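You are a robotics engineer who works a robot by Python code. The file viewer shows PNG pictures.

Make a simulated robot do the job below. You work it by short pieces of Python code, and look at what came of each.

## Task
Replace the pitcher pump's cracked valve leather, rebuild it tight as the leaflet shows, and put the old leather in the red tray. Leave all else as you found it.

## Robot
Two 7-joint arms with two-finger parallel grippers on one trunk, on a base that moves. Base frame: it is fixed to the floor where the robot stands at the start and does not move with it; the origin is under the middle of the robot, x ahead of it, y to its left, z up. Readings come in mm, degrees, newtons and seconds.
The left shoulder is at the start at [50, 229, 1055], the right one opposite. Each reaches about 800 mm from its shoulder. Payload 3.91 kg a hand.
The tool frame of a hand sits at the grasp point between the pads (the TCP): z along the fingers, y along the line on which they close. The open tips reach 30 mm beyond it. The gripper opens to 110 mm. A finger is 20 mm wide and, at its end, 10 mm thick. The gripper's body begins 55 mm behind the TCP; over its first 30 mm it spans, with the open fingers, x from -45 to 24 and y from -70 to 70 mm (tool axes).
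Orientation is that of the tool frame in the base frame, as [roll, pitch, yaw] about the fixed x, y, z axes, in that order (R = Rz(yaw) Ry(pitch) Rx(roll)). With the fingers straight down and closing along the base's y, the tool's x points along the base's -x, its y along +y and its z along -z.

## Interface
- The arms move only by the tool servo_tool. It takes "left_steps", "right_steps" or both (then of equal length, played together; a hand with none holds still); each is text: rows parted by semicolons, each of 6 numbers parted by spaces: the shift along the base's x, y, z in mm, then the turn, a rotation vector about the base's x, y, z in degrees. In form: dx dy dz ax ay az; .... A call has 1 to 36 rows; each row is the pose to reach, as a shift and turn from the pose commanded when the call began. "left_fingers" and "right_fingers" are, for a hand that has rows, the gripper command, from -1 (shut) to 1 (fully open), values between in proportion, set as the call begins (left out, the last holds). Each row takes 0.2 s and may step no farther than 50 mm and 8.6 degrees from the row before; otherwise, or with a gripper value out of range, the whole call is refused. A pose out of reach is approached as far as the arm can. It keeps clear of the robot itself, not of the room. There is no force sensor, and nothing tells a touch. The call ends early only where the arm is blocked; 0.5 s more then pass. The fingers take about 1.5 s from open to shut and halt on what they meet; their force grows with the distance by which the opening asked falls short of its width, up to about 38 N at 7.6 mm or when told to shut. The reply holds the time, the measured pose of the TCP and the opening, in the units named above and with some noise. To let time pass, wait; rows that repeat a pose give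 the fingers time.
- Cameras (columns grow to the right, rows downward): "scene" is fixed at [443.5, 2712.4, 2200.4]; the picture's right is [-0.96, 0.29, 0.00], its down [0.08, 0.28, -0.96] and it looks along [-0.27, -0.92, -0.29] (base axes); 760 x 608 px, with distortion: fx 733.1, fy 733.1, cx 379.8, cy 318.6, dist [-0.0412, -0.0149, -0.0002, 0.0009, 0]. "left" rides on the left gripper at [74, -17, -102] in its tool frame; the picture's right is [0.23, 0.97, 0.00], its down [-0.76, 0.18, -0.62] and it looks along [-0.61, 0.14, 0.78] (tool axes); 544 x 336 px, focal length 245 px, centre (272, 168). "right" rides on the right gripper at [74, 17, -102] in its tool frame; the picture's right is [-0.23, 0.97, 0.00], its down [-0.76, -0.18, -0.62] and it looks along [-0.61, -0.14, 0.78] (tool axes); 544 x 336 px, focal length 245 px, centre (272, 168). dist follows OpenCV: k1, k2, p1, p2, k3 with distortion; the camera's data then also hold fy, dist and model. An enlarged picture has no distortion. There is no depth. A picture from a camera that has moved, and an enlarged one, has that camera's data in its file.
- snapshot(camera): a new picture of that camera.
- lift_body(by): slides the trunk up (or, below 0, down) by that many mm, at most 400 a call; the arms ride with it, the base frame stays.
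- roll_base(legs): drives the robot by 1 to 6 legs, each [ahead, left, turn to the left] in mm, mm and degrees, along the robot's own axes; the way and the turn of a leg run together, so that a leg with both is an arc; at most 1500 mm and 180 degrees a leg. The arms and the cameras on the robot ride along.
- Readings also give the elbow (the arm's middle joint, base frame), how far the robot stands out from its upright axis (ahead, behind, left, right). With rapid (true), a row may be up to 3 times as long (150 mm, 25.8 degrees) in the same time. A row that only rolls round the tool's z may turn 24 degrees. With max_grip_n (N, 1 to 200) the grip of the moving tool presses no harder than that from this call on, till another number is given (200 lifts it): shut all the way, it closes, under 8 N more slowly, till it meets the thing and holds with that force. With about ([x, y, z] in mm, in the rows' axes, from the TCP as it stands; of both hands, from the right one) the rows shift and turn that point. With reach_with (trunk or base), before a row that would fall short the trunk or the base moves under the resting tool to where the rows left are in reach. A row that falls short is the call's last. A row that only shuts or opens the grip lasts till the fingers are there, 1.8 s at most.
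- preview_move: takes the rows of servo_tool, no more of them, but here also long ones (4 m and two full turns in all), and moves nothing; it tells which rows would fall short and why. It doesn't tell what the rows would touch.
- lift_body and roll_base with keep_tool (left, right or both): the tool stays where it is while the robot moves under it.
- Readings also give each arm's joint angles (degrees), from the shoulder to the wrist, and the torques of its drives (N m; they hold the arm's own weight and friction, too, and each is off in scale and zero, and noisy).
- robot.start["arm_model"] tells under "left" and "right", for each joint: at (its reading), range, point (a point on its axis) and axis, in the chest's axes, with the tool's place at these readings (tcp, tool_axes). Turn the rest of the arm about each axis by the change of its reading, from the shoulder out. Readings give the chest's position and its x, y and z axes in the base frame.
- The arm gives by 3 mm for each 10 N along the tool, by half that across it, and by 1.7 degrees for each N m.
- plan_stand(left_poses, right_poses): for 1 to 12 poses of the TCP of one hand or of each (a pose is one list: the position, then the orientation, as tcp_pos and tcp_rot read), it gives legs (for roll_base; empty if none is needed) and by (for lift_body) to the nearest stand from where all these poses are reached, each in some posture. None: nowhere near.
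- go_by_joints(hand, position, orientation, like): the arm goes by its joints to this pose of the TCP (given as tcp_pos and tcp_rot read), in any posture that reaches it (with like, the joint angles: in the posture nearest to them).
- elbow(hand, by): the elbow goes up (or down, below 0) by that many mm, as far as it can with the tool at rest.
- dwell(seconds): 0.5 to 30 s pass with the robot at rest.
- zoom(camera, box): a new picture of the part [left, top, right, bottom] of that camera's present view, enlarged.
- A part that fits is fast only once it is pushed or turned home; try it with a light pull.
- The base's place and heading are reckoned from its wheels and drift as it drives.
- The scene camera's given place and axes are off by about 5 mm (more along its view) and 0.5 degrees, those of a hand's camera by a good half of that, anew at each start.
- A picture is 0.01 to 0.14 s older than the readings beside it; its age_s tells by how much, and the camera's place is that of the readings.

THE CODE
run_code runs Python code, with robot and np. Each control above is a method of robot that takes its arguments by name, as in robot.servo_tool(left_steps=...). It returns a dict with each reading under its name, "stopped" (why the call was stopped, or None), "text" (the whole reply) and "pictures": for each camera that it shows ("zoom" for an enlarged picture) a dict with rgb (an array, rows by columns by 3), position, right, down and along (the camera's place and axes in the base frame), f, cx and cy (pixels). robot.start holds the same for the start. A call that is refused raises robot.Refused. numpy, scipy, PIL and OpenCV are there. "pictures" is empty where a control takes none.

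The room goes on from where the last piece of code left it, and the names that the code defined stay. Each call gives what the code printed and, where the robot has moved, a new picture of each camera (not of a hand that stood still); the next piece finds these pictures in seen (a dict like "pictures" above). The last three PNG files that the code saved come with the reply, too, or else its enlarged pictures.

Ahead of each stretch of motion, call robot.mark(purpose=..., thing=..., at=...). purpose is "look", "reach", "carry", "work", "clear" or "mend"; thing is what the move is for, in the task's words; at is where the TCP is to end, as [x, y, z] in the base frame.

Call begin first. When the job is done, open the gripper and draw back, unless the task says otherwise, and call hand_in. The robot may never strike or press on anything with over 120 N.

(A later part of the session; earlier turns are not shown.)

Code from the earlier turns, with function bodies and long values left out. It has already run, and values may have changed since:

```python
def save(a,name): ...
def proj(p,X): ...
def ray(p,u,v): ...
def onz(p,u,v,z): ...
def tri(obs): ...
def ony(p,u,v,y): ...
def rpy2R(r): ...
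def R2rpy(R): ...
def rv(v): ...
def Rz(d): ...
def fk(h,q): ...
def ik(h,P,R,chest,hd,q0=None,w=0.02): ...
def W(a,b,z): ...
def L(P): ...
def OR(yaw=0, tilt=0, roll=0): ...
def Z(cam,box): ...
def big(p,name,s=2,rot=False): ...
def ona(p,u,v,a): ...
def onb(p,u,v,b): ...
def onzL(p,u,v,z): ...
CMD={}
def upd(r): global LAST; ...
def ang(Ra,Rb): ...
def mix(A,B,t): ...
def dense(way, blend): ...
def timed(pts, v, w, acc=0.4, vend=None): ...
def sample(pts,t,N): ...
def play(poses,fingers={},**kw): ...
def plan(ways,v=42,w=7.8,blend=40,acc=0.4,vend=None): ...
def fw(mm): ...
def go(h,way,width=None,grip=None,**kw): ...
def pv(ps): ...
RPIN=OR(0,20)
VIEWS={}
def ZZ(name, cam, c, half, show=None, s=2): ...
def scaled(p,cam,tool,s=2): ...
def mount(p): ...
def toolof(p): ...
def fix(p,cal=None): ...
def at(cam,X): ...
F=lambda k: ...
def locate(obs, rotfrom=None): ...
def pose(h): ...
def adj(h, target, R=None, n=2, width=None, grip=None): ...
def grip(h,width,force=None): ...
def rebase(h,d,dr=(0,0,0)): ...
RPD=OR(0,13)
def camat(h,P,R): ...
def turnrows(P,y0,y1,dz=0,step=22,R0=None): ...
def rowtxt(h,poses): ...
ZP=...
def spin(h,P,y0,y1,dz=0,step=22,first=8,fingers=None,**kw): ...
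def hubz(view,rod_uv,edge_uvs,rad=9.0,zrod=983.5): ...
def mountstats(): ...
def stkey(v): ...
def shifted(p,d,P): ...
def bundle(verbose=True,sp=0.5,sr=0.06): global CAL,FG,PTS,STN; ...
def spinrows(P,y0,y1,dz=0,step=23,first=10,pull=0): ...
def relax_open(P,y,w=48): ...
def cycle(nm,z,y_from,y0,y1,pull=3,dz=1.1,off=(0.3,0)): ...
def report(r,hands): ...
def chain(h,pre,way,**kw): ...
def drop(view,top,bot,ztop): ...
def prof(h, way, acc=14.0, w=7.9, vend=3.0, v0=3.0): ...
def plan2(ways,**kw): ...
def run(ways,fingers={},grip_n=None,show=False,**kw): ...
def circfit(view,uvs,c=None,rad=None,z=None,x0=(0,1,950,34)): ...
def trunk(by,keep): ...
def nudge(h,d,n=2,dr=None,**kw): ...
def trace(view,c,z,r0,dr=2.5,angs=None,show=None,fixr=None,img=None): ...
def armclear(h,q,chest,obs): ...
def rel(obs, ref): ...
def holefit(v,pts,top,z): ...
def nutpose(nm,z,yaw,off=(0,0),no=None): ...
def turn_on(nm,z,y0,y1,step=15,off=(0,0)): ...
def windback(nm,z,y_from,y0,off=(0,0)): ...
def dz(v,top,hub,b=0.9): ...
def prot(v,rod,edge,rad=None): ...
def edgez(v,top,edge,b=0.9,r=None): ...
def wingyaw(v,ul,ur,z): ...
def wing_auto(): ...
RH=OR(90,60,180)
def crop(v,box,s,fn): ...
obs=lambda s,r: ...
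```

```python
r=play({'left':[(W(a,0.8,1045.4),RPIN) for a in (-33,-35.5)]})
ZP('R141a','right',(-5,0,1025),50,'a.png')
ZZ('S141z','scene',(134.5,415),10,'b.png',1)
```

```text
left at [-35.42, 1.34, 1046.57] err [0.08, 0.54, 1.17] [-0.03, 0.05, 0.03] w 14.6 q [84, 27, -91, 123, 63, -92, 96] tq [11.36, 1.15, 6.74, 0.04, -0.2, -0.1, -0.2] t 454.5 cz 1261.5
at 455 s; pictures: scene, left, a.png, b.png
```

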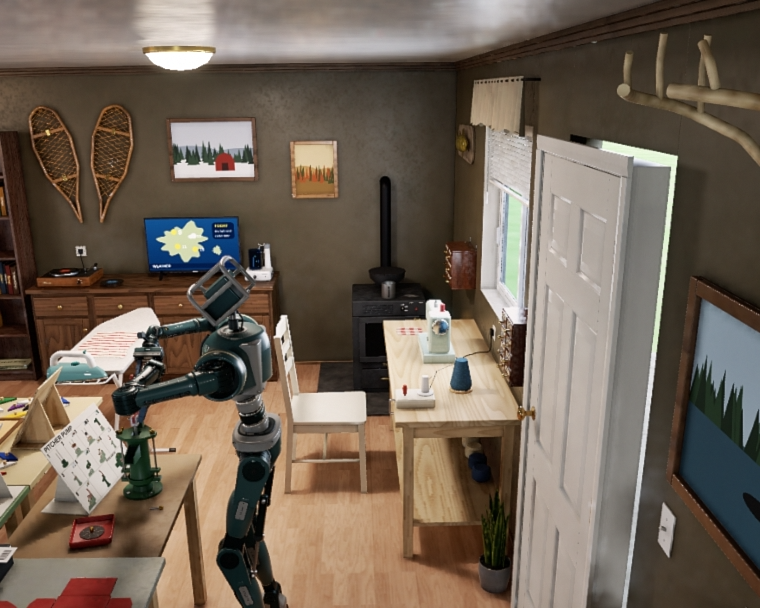

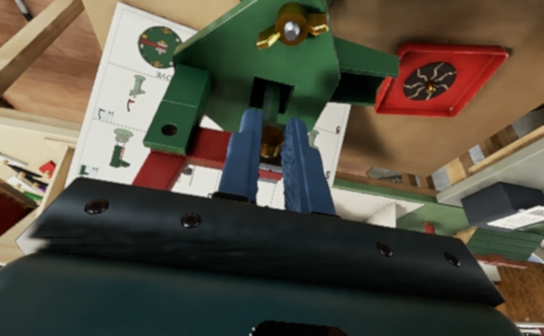

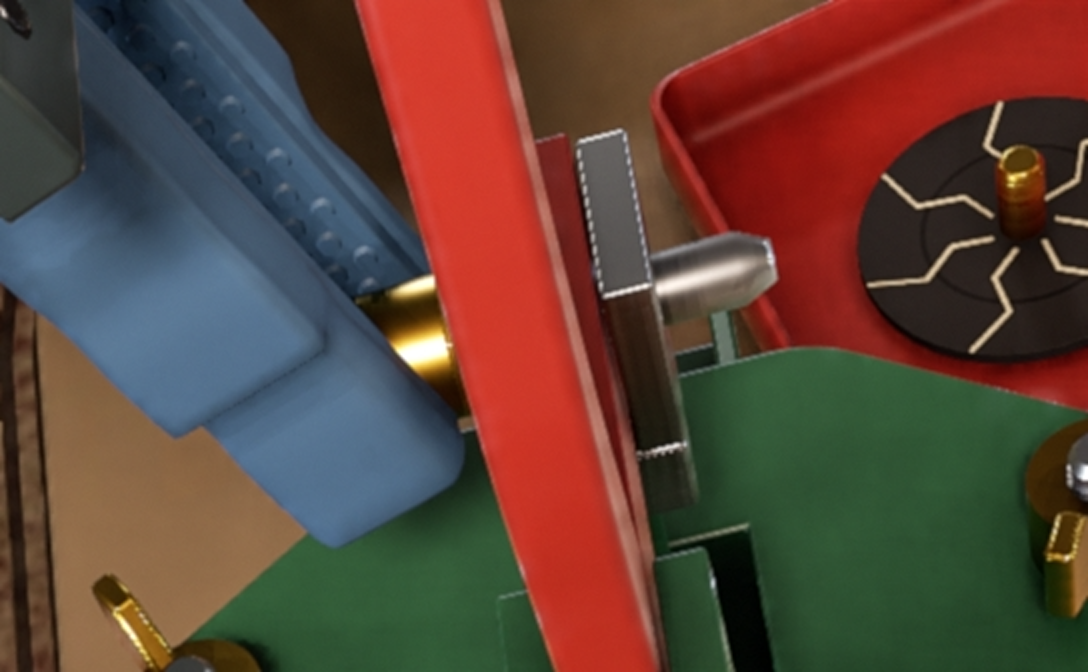

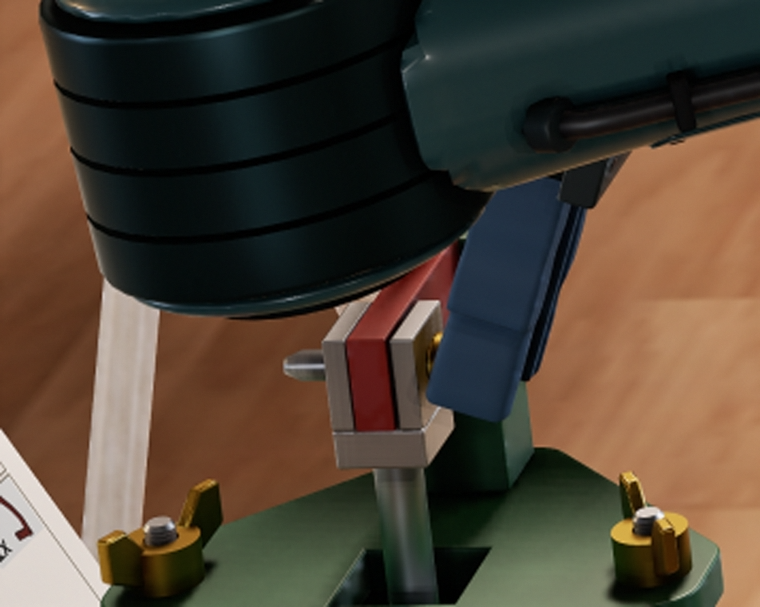

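```python
def stand(v,tip,corner,b=1.3,bc=-10.7):
    p=F(v);t=onzL(p,*tip,1025.3);c=onzL(p,*corner,1037.2);return v,t.round(1),c.round(1),round(t[0]-c[0],2)
print(stand('R3a',(981,200),(839,231)))
print(stand('R139a',(789,256),(659,286)))
print(stand('R140a',(809,251),(681,279)))
print(stand('R141a',(773,260),(650,286)))
save(VIEWS['R5a']['rgb'],'a.png');save(VIEWS['R8a']['rgb'],'b.png');save(VIEWS['R2a']['rgb'],'c.png')
```

```text
('R3a', array([  26.6,    2.2, 1025.3]), array([  11.4,   -9.4, 1037.2]), np.float64(15.19))
('R139a', array([  24.6,    2.6, 1025.3]), array([   9.5,   -9.2, 1037.2]), np.float64(15.06))
('R140a', array([  26.8,    2.6, 1025.3]), array([  11.9,   -8.9, 1037.2]), np.float64(14.89))
('R141a', array([  22.8,    2.5, 1025.3]), array([   8.7,   -9. , 1037.2]), np.float64(14.15))
at 455 s; pictures: a.png, b.png, c.png
```

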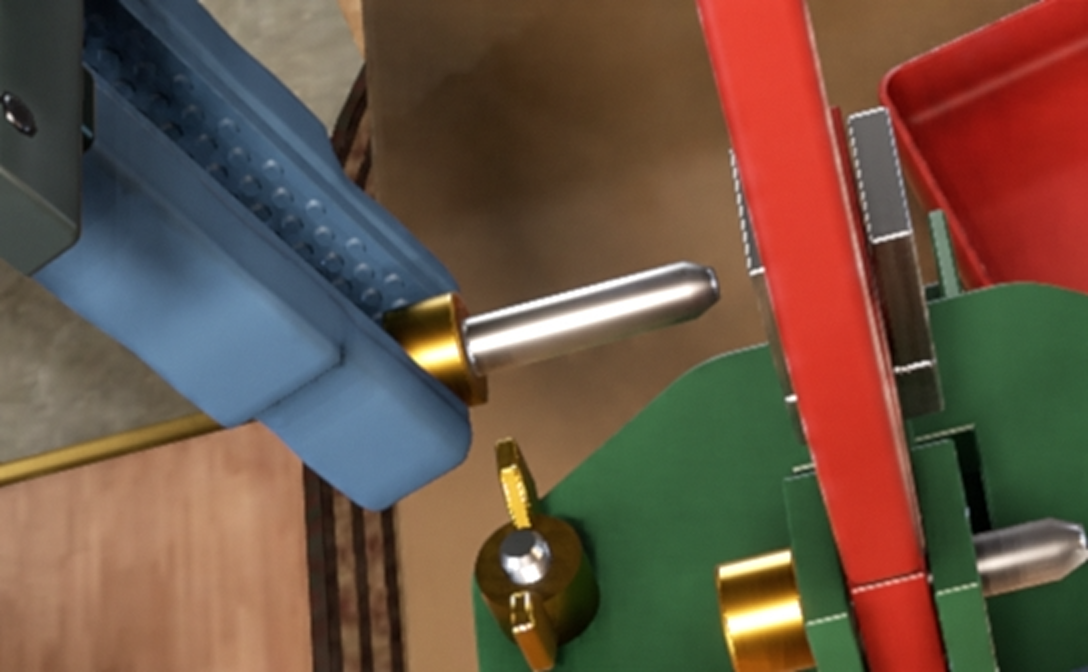

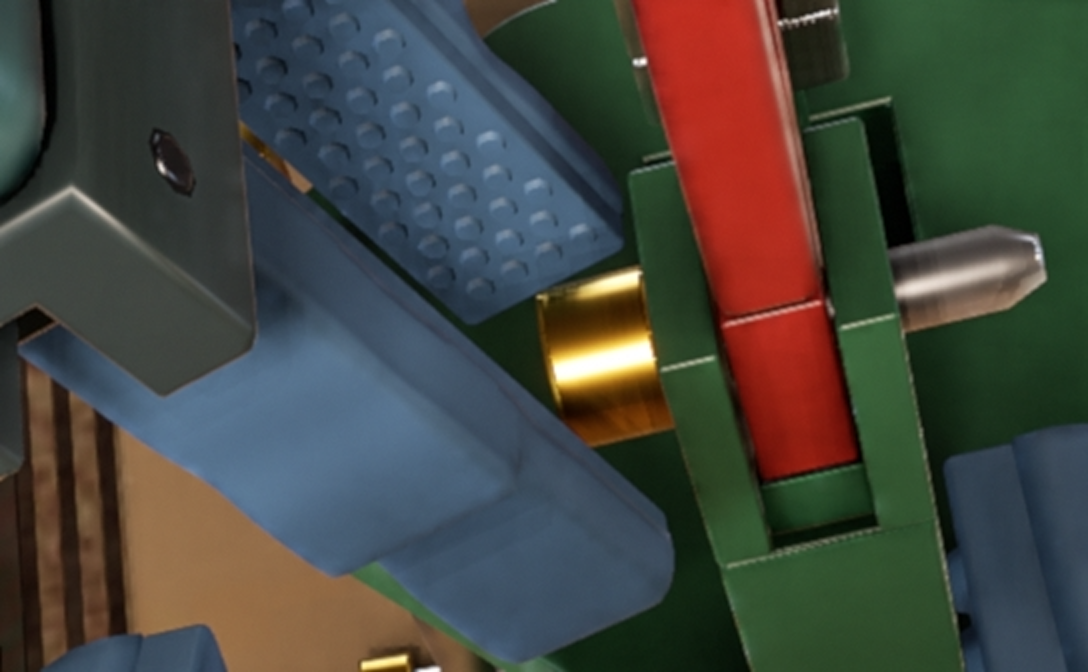

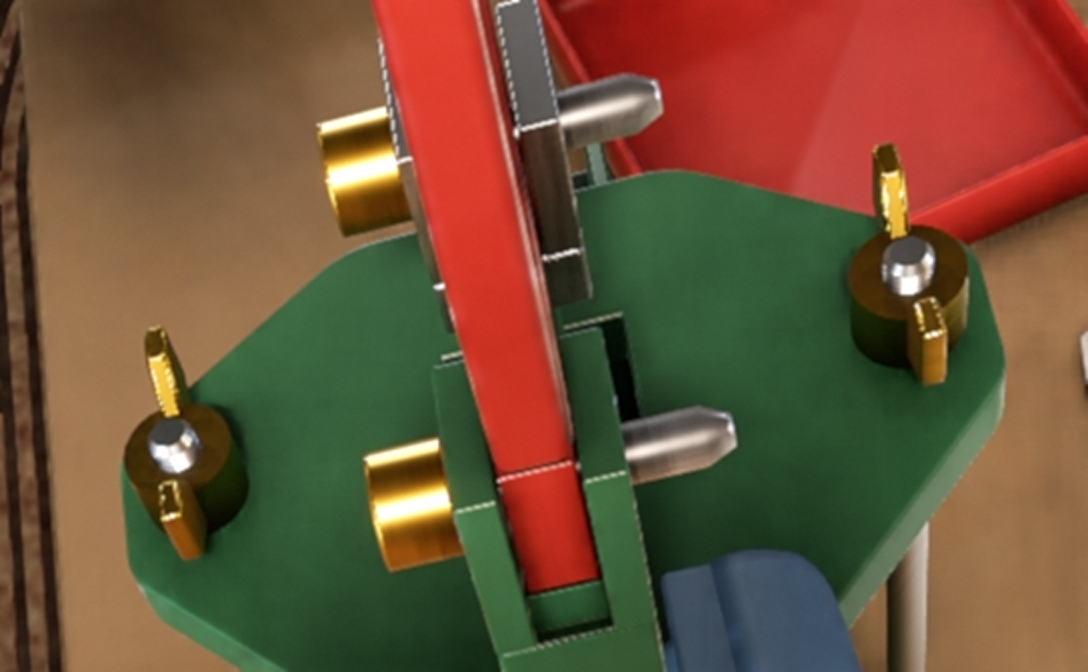

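```python
r=play({'left':[(W(-32.8,0.8,1045.2),RPIN)]})
robot.mark(purpose='clear',thing='pin',at=W(-85,20,1050).round(0).tolist())
r=play({'left':[CMD['left']]*2},{'left':fw(30)})
robot.mark(purpose='reach',thing='pin',at=W(-122.4,146.1,750.9).round(0).tolist())
r=run({'left':[(W(-78,1,1050),RPIN,18,15),(W(-98,70,1045),RPIN,35,30),(W(-106,140,1010),OR(0,17),40,40),(W(-128,146,870),RPD,42,40),(W(-128.5,146,779),RPD,28,0)]},acc=9,v0=6,vend=5,show=True)
if r:
    ZP('L142f','left',(-112,146,727),60,'a.png')
    save(VIEWS['L11f']['rgb'],'b.png')
    ZP('R142a','right',(-5,-25,1025),60,'c.png')
```

```text
left at [-33.95, 0.96, 1048.49] err [-1.15, 0.16, 3.29] [0.02, 0.22, 0.04] w 14.6 q [84, 27, -91, 122, 64, -92, 96] tq [11.66, 1.99, 6.55, -0.55, -0.5, 0.0, -0.2] t 455.3 cz 1261.5
left at [-33.82, 0.91, 1048.51] err [-1.02, 0.11, 3.31] [0.02, 0.2, 0.06] w 29.5 q [84, 27, -91, 122, 64, -92, 96] tq [11.39, 1.47, 6.37, 0.04, -0.27, -0.08, -0.21] t 456.0 cz 1261.5
left [[-42, 1, 1046], [-59, 1, 1048], [-75, 4, 1049], [-83, 19, 1049], [-90, 44, 1047], [-98, 76, 1040], [-103, 110, 1025], [-106, 131, 1005], [-111, 141, 977], [-117, 143, 940], [-123, 145, 900], [-127, 146, 860], [-128, 146, 829], [-128, 146, 804], [-128, 146, 787], [-129, 146, 779]]
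left at [-128.27, 147.69, 780.75] err [0.23, 1.69, 1.75] [-0.18, 0.05, -0.07] w 29.5 q [54, 49, -113, 116, 25, -61, 94] tq [7.21, 3.66, 3.94, 3.05, -0.14, -0.08, -0.22] t 459.6 cz 1257.2
at 460 s; pictures: scene, left, a.png, b.png, c.png
```

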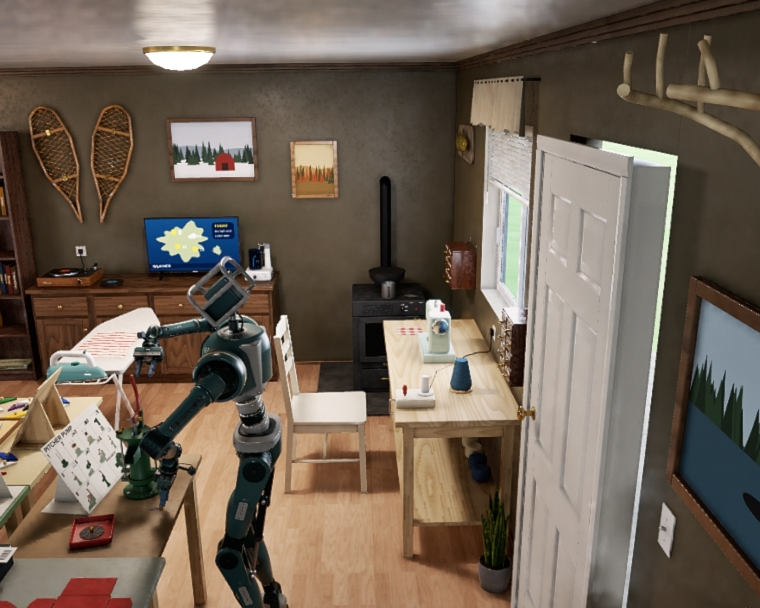

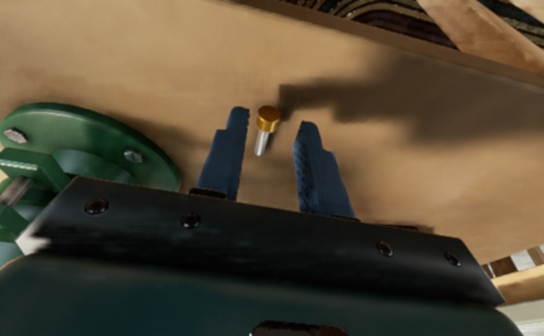

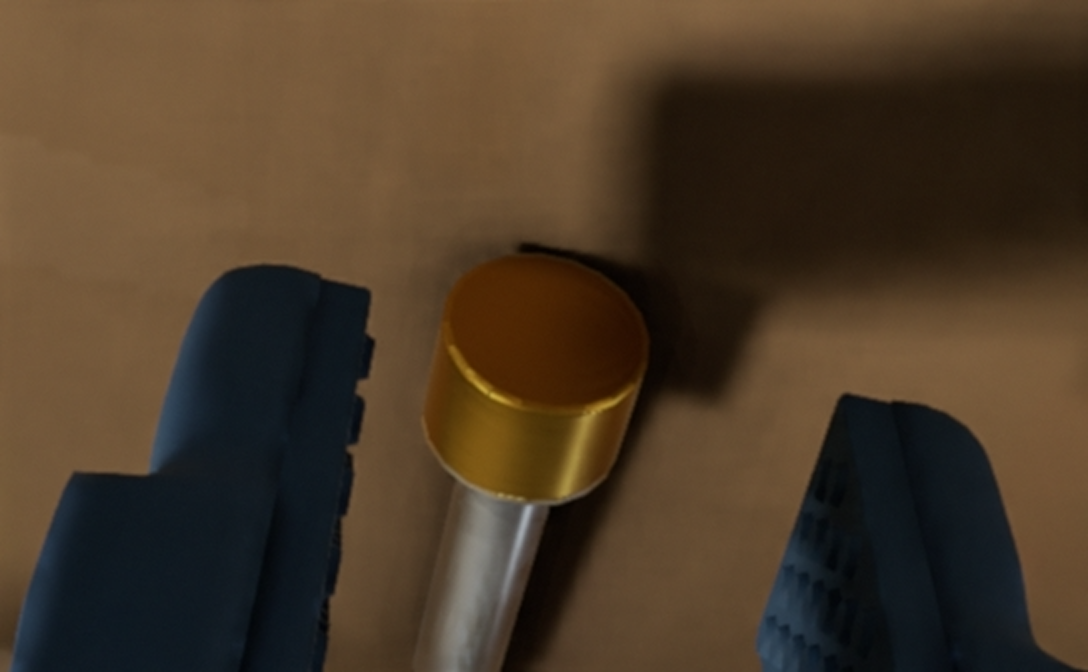

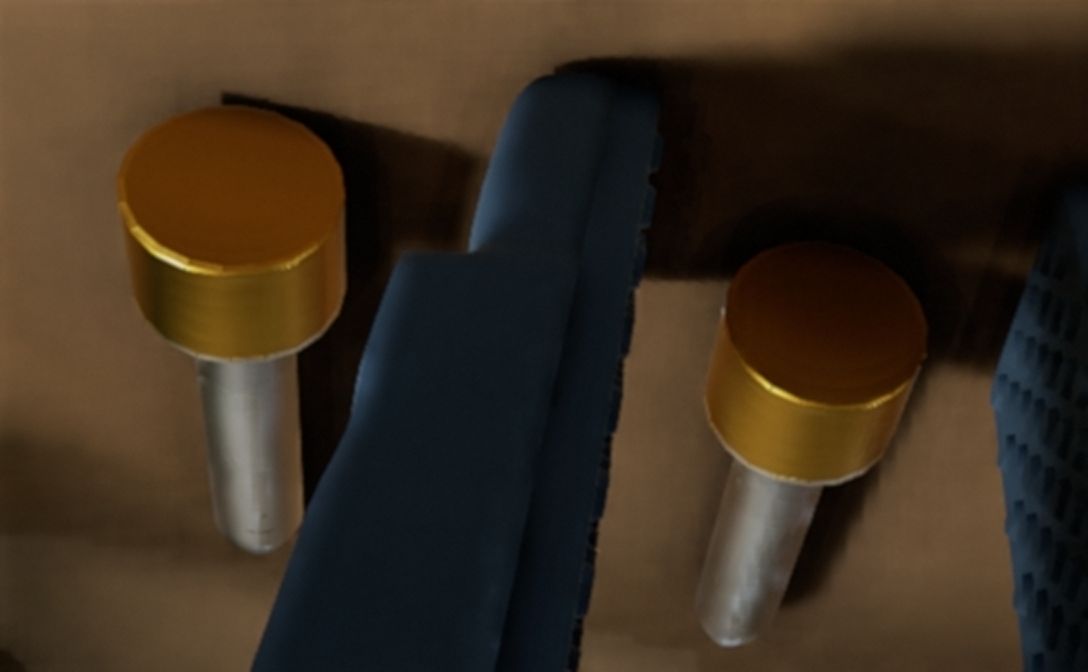

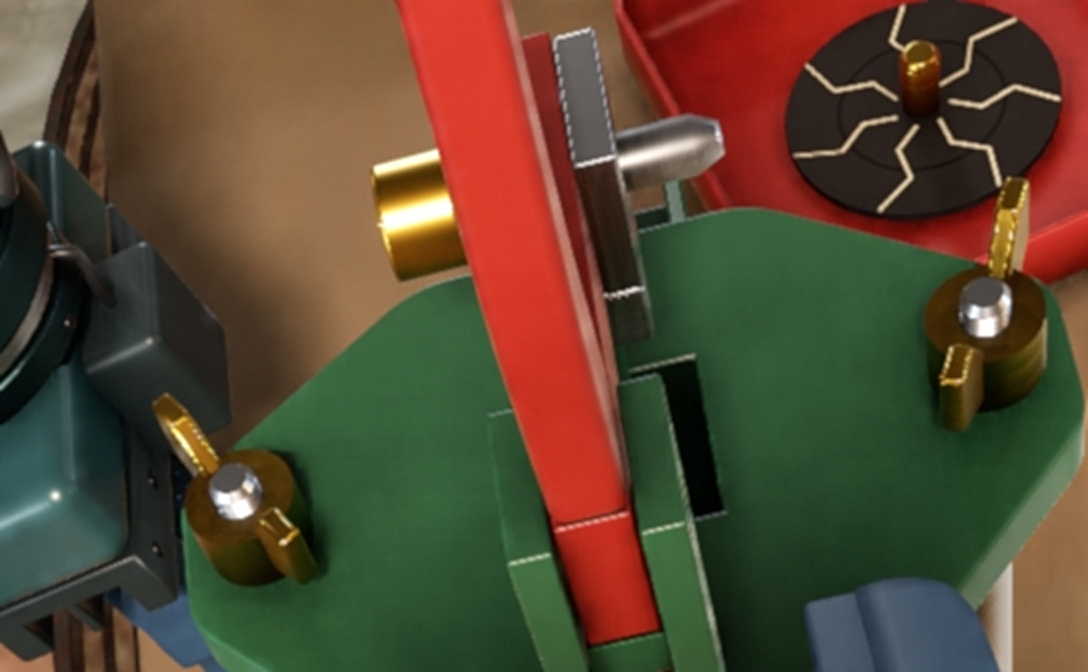

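```python
print(stand('R142a',(720,138),(615,159)))
r=run({'left':[(W(-122.1,144.9,750.4),RPD,12,0)]},acc=6,v0=5,vend=3)
r=grip('left',0)
ZZ('L143f','left',(272,140),70,'a.png')
if 13.5<r['left_width']<16:
    robot.mark(purpose='carry',thing='pin',at=W(-80,-59,1046).round(0).tolist())
    r=run({'left':[(W(-127,145,860),RPD,35,40),(W(-106,130,1020),OR(0,17),42,40),(W(-92,30,1050),RPIN,38,30),(W(-88,-45,1048),RPIN,28,12),(W(-79,-59.6,1045.8),RPIN,12,0)]},acc=8,v0=6,vend=3,show=True)
    if r:
        ZP('R144a','right',(-25,-59,1025),60,'b.png')
        ZZ('L144f','left',(272,165),50,'c.png')
        ZZ('S144z','scene',(137,408),10,None,1)
```

```text
('R142a', array([  24.5,    1.4, 1025.3]), array([   9.9,   -9.8, 1037.2]), np.float64(14.61))
left at [-122.11, 145.78, 751.57] err [-0.01, 0.88, 1.17] [-0.17, -0.14, -0.18] w 29.5 q [51, 46, -113, 110, 24, -58, 94] tq [7.19, 4.02, 4.02, 2.72, -0.2, -0.03, -0.19] t 460.8 cz 1257.2
left at [-122.15, 145.68, 751.52] err [-0.05, 0.78, 1.12] [-0.17, -0.17, -0.17] w 14.5 q [51, 46, -113, 110, 24, -58, 94] tq [7.36, 3.74, 4.05, 2.79, -0.15, 0.0, -0.23] t 461.6 cz 1257.2
left [[-122, 145, 759], [-123, 145, 775], [-124, 145, 799], [-126, 145, 830], [-125, 144, 869], [-120, 140, 910], [-115, 137, 950], [-111, 133, 984], [-107, 124, 1009], [-103, 106, 1026], [-99, 77, 1036], [-94, 41, 1046], [-91, 8, 1049], [-89, -19, 1049], [-88, -41, 1048], [-82, -54, 1047], [-79, -60, 1046]]
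left at [-78.88, -59.21, 1046.94] err [0.12, 0.39, 1.14] [0.09, 0.04, -0.02] w 14.5 q [84, 13, -92, 122, 65, -97, 108] tq [11.0, 1.75, 6.47, 0.34, -0.33, -0.09, -0.23] t 465.5 cz 1255.6
at 465 s; pictures: scene, left, a.png, b.png, c.png
```

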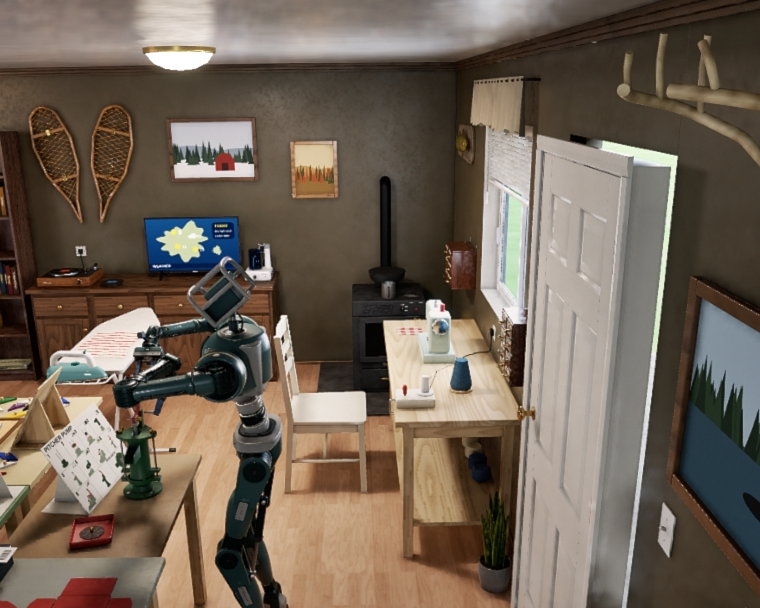

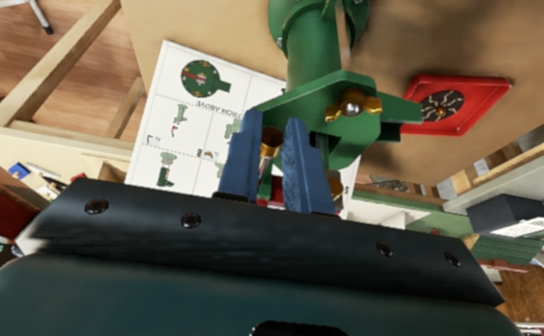

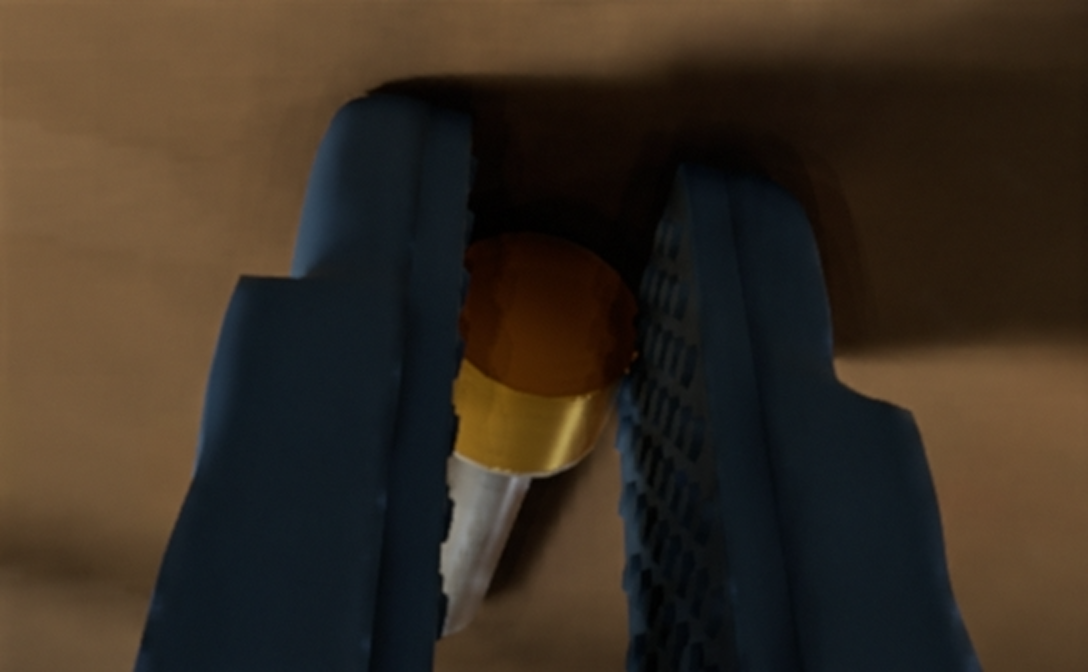

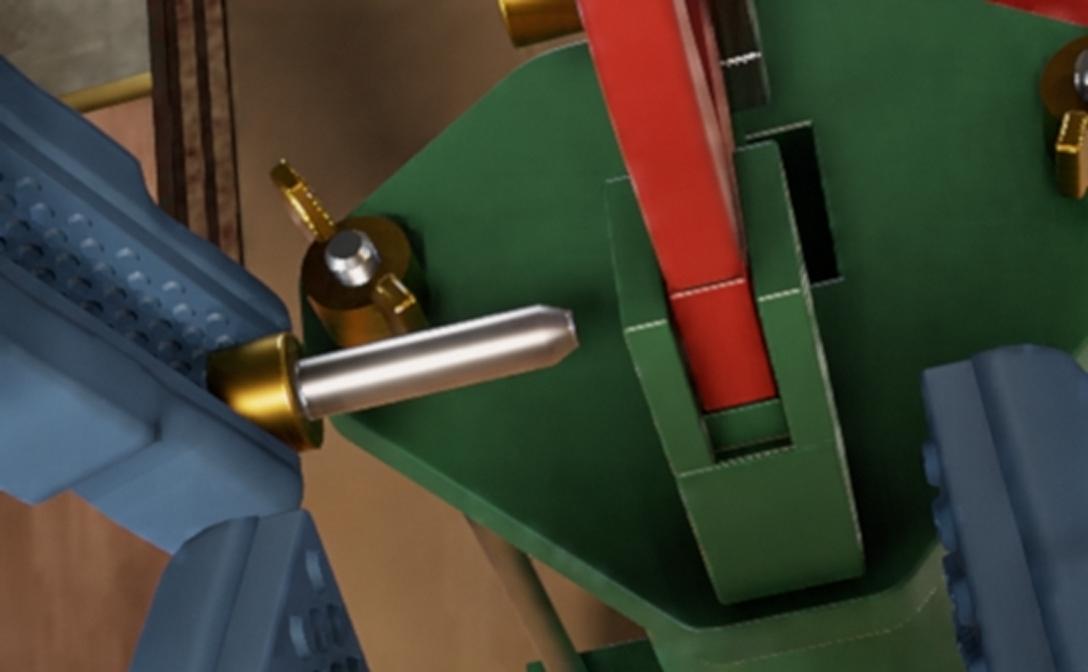

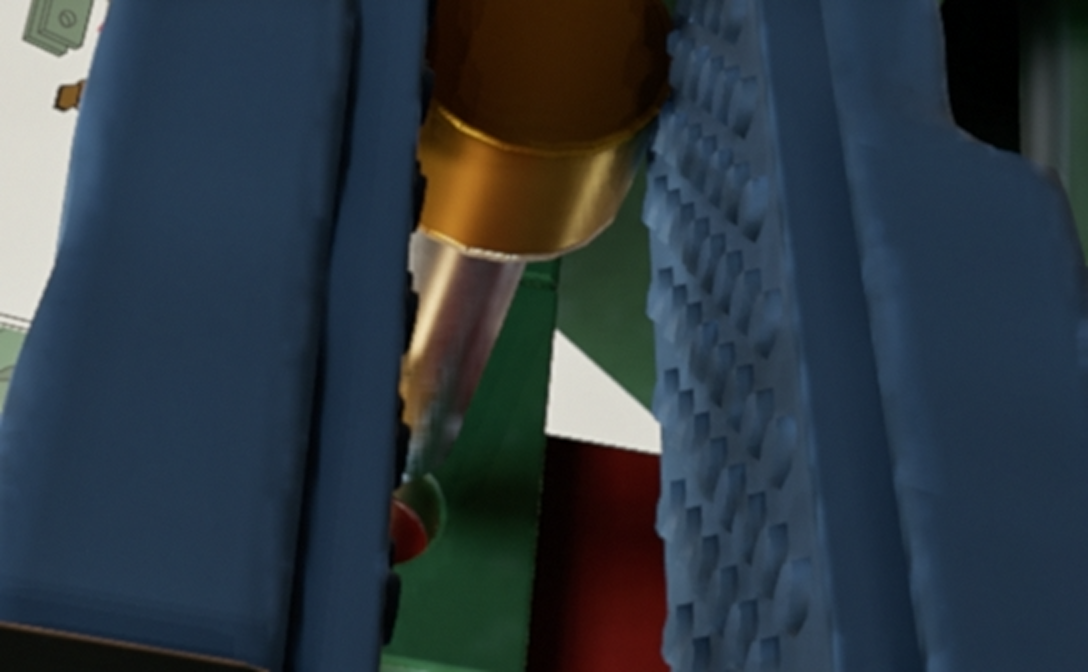

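```python
p=F('L144f')
print('edge',ona(p,546,440,-11.2),'hole',ona(p,446,508,-11.2),ona(p,424,472,-11.2),ona(p,408,563,-11.2))
print('pin right edge',[onzL(p,u,v,1025).round(1) for u,v in ((526,262),(460,432))])
save(VIEWS['S144z']['rgb'],'a.png')
p=F('R144a')
print('corner',onzL(p,626,333,1037.2),onzL(p,606,183,1037.2))
for zz in (1024,1025,1026): print(zz,'tip',onzL(p,574,329,zz),'root',onzL(p,308,389,zz))
```

```text
edge [ -11.2  -46.8 1017.2] hole [ -11.2  -53.8 1024.4] [ -11.2  -55.7 1021.7] [ -11.2  -56.1 1029.4]
pin right edge [array([ -45.6,  -55.1, 1025. ]), array([ -23.5,  -55. , 1025. ])]
corner [ -12.   -71.  1037.2] [ -11.9  -47.2 1037.2]
1024 tip [ -20.6  -58.4 1024. ] root [ -58.2  -58.1 1024. ]
1025 tip [ -20.4  -59.2 1025. ] root [ -57.9  -58.9 1025. ]
1026 tip [ -20.3  -59.9 1026. ] root [ -57.6  -59.7 1026. ]
at 465 s; pictures: a.png
```

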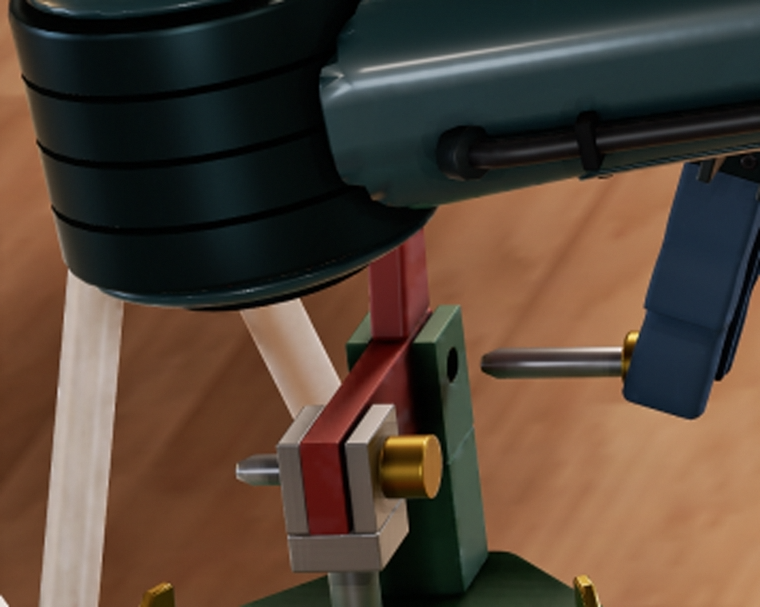

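```python
robot.mark(purpose='work',thing='pin',at=W(-33.7,-59.3,1045.6).round(0).tolist())
r=play({'left':[(W(a,-59.3,1045.5),RPIN) for a in (-75,-71,-67,-63,-59,-55)]})
ZP('R145a','right',(-10,-59,1025),50,'a.png')
ZZ('S145z','scene',(137,408),10,'b.png',1)
```

```text
left at [-54.74, -60.58, 1046.0] err [0.26, -1.28, 0.5] [-0.04, 0.04, 0.02] w 14.5 q [84, 14, -91, 118, 65, -95, 103] tq [11.44, 1.53, 6.68, -0.09, -0.29, -0.03, -0.29] t 467.2 cz 1255.6
at 467 s; pictures: scene, left, a.png, b.png
```

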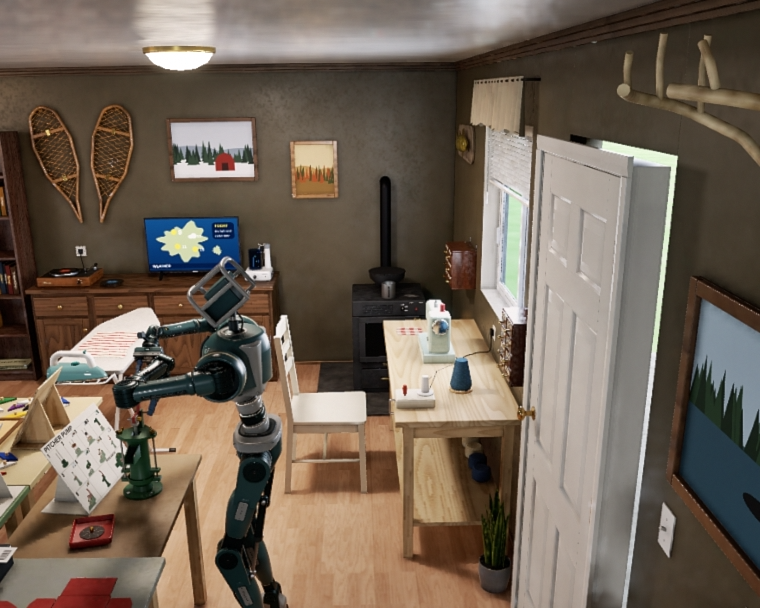

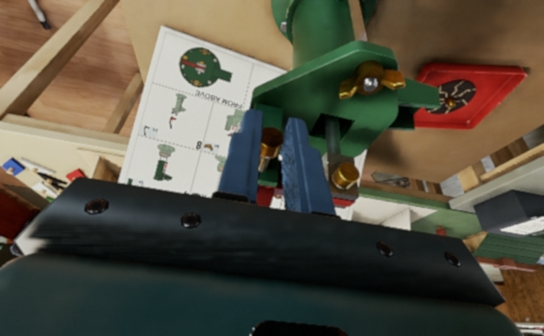

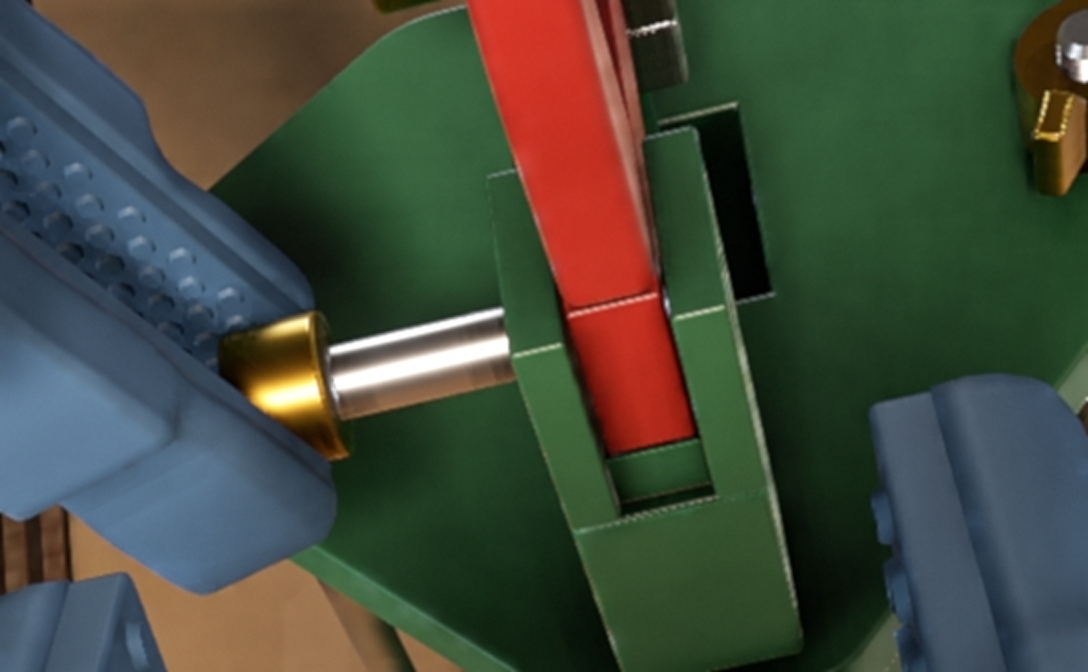

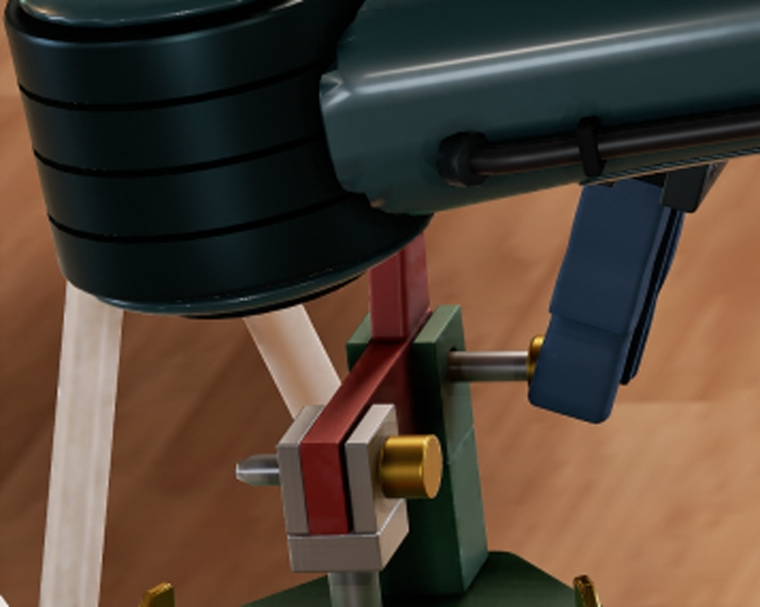

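```python
r=play({'left':[(W(a,-59.2,1045.7),RPIN) for a in (-51,-47,-42,-38,-34.5,-32)]})
ZP('R146a','right',(0,-40,1025),60,'a.png')
ZZ('S146z','scene',(137,408),10,'b.png',1)
```

```text
left at [-34.46, -60.0, 1047.6] err [-2.46, -0.8, 1.9] [0.1, 0.28, -0.05] w 14.5 q [85, 15, -91, 114, 65, -93, 99] tq [12.55, 2.28, 7.46, -1.68, -1.12, 0.0, -0.31] t 468.6 cz 1255.3
at 469 s; pictures: scene, left, a.png, b.png
```

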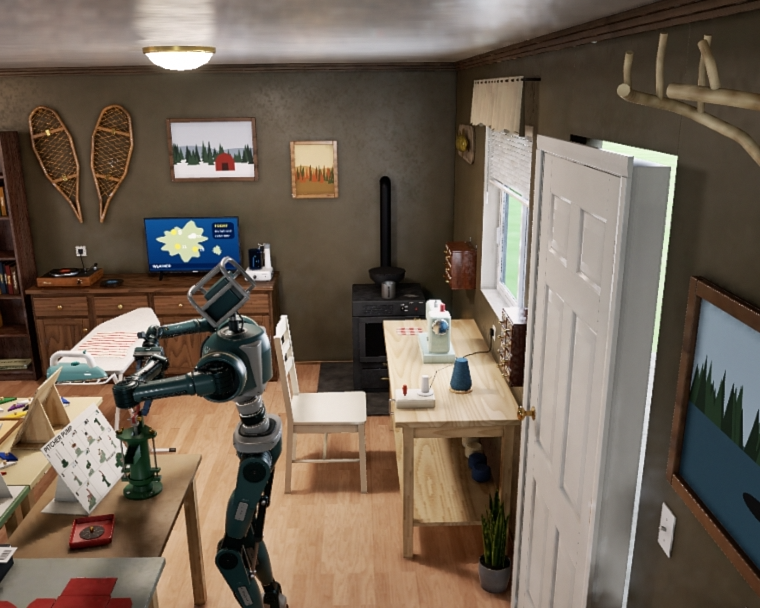

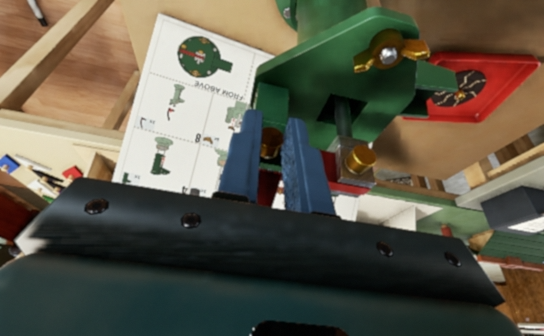

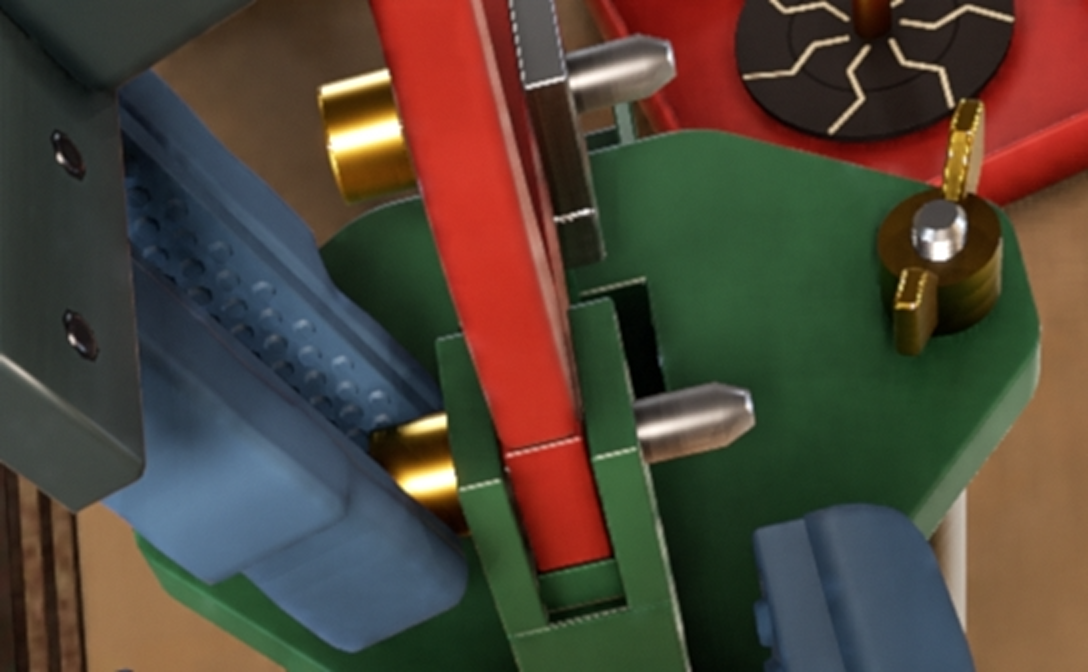

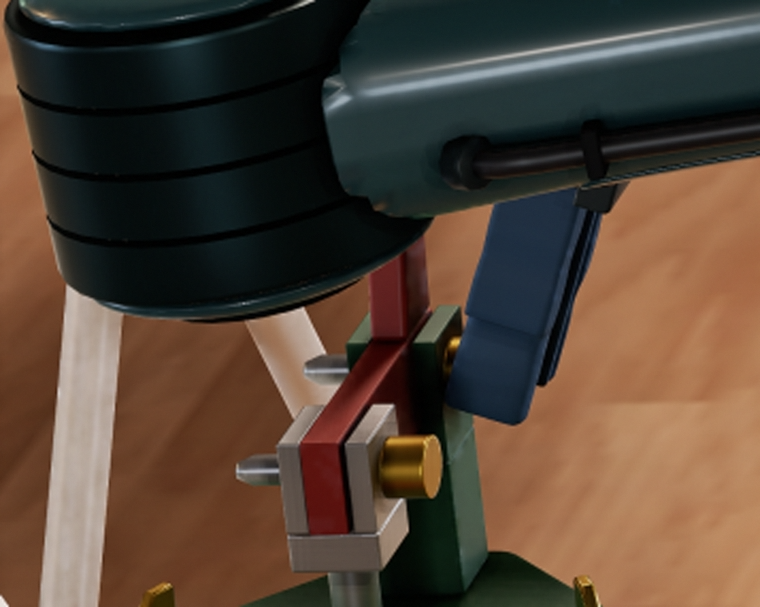

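```python
print(stand('R146a',(752,409),(637,452)),stand('R2a',(734,433),(625,474)))
robot.mark(purpose='clear',thing='pin',at=W(-125,90,1030).round(0).tolist())
r=play({'left':[(W(-33.4,-59.2,1045.7),RPIN)]})
r=play({'left':[CMD['left']]*2},{'left':fw(34)})
r=run({'left':[(W(-85,-59,1052),RPIN,20,18),(W(-115,20,1060),OR(0,10),35,40),(W(-140,140,1060),OR(0,0),35,0)]},fingers={'left':60},acc=8,v0=6,vend=5,show=True)
ZP('R147a','right',(0,-25,1020),62,'a.png')
ZZ('S147','scene',(138,412),36,'b.png',1)
```

```text
('R146a', array([  25.5,  -59. , 1025.3]), array([  10.3,  -70.6, 1037.2]), np.float64(15.2)) ('R2a', array([  26.8,  -58.4, 1025.3]), array([  11.6,  -70.1, 1037.2]), np.float64(15.22))
left at [-34.45, -60.04, 1047.59] err [-1.05, -0.84, 1.89] [0.08, 0.28, -0.0] w 14.5 q [84, 15, -91, 114, 65, -93, 99] tq [12.08, 1.76, 6.84, -0.5, -1.0, -0.18, -0.2] t 468.9 cz 1255.3
left at [-33.89, -60.0, 1047.76] err [-0.49, -0.8, 2.06] [0.07, 0.24, 0.0] w 33.6 q [85, 15, -91, 114, 65, -93, 99] tq [11.82, 1.07, 6.68, -0.02, -0.26, -0.07, -0.27] t 469.9 cz 1256.2
left [[-42, -59, 1047], [-59, -59, 1049], [-77, -57, 1051], [-90, -46, 1053], [-98, -25, 1055], [-108, 3, 1058], [-118, 36, 1060], [-125, 69, 1060], [-131, 98, 1060], [-136, 119, 1060], [-139, 133, 1060], [-140, 140, 1060]]
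left at [-140.39, 140.62, 1060.74] err [-0.39, 0.62, 0.74] [-0.24, 0.07, -0.07] w 59.6 q [80, 59, -82, 142, 86, -94, 83] tq [8.03, 1.76, 4.87, -0.49, 0.1, -0.11, -0.26] t 472.8 cz 1260.9
at 473 s; pictures: scene, left, a.png, b.png
```

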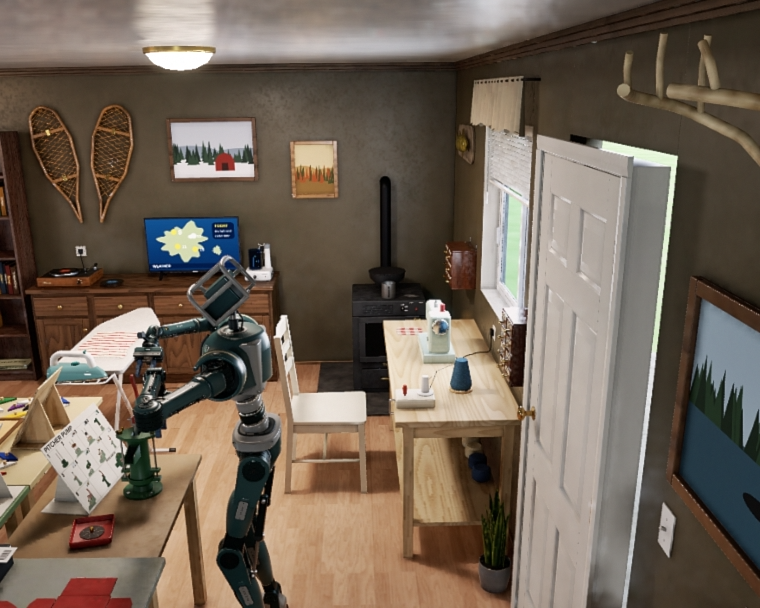

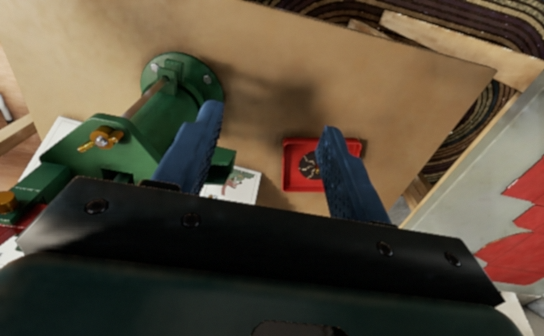

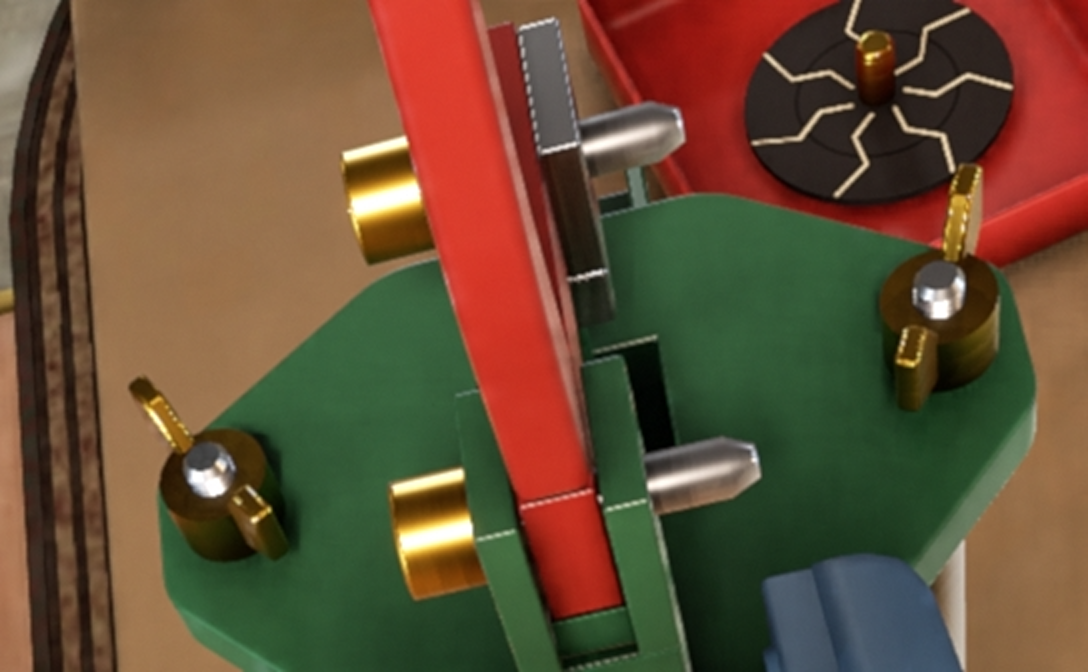

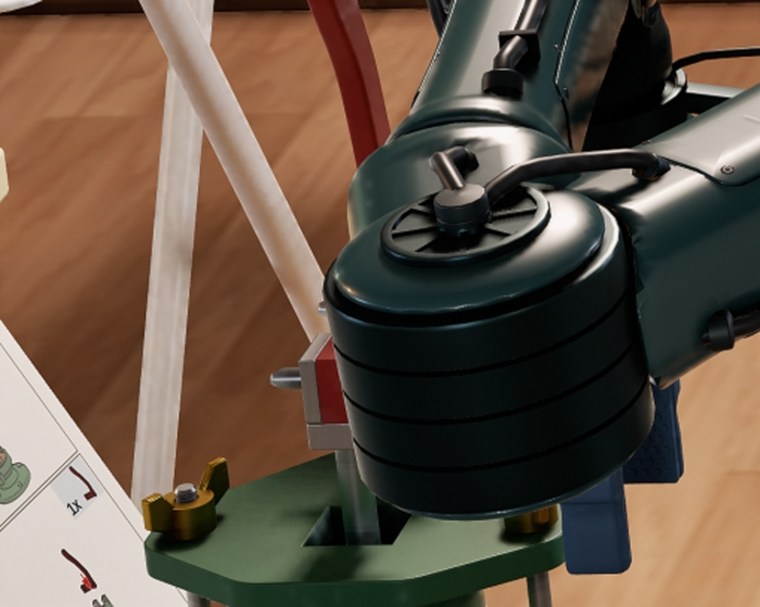

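```python
print(stand('R147a',(682,125),(579,147)),stand('R147a',(758,464),(647,499)))
robot.mark(purpose='clear',thing='handle',at=W(-40,-290,1150).round(0).tolist())
r=run({'right':[(W(-40,-290,1150),RH,30,0)]},fingers={'right':70},acc=8,v0=6,vend=4,show=True)
ZZ('S148','scene',(125,475),85,'a.png',1)
ZP('L148','left',(-30,10,780),70,'b.png')
ZP('R148','right',(0,-10,930),110,'c.png')
```

```text
('R147a', array([  24.9,    1.7, 1025.3]), array([  10.2,   -9.8, 1037.2]), np.float64(14.77)) ('R147a', array([  25.9,  -59.4, 1025.3]), array([  10.9,  -70. , 1037.2]), np.float64(15.04))
right [[-3, -197, 1150], [-8, -211, 1150], [-17, -232, 1150], [-27, -256, 1150], [-34, -274, 1150], [-38, -285, 1150], [-40, -290, 1150]]
right at [-40.14, -291.05, 1150.26] err [-0.14, -1.05, 0.26] [-0.14, 0.16, -0.21] w 69.8 q [70, 82, -72, 112, -36, 65, -75] tq [7.78, 2.29, 6.44, 0.42, 0.75, -0.31, -0.12] t 474.5 cz 1260.9
at 475 s; pictures: scene, right, a.png, b.png, c.png
```

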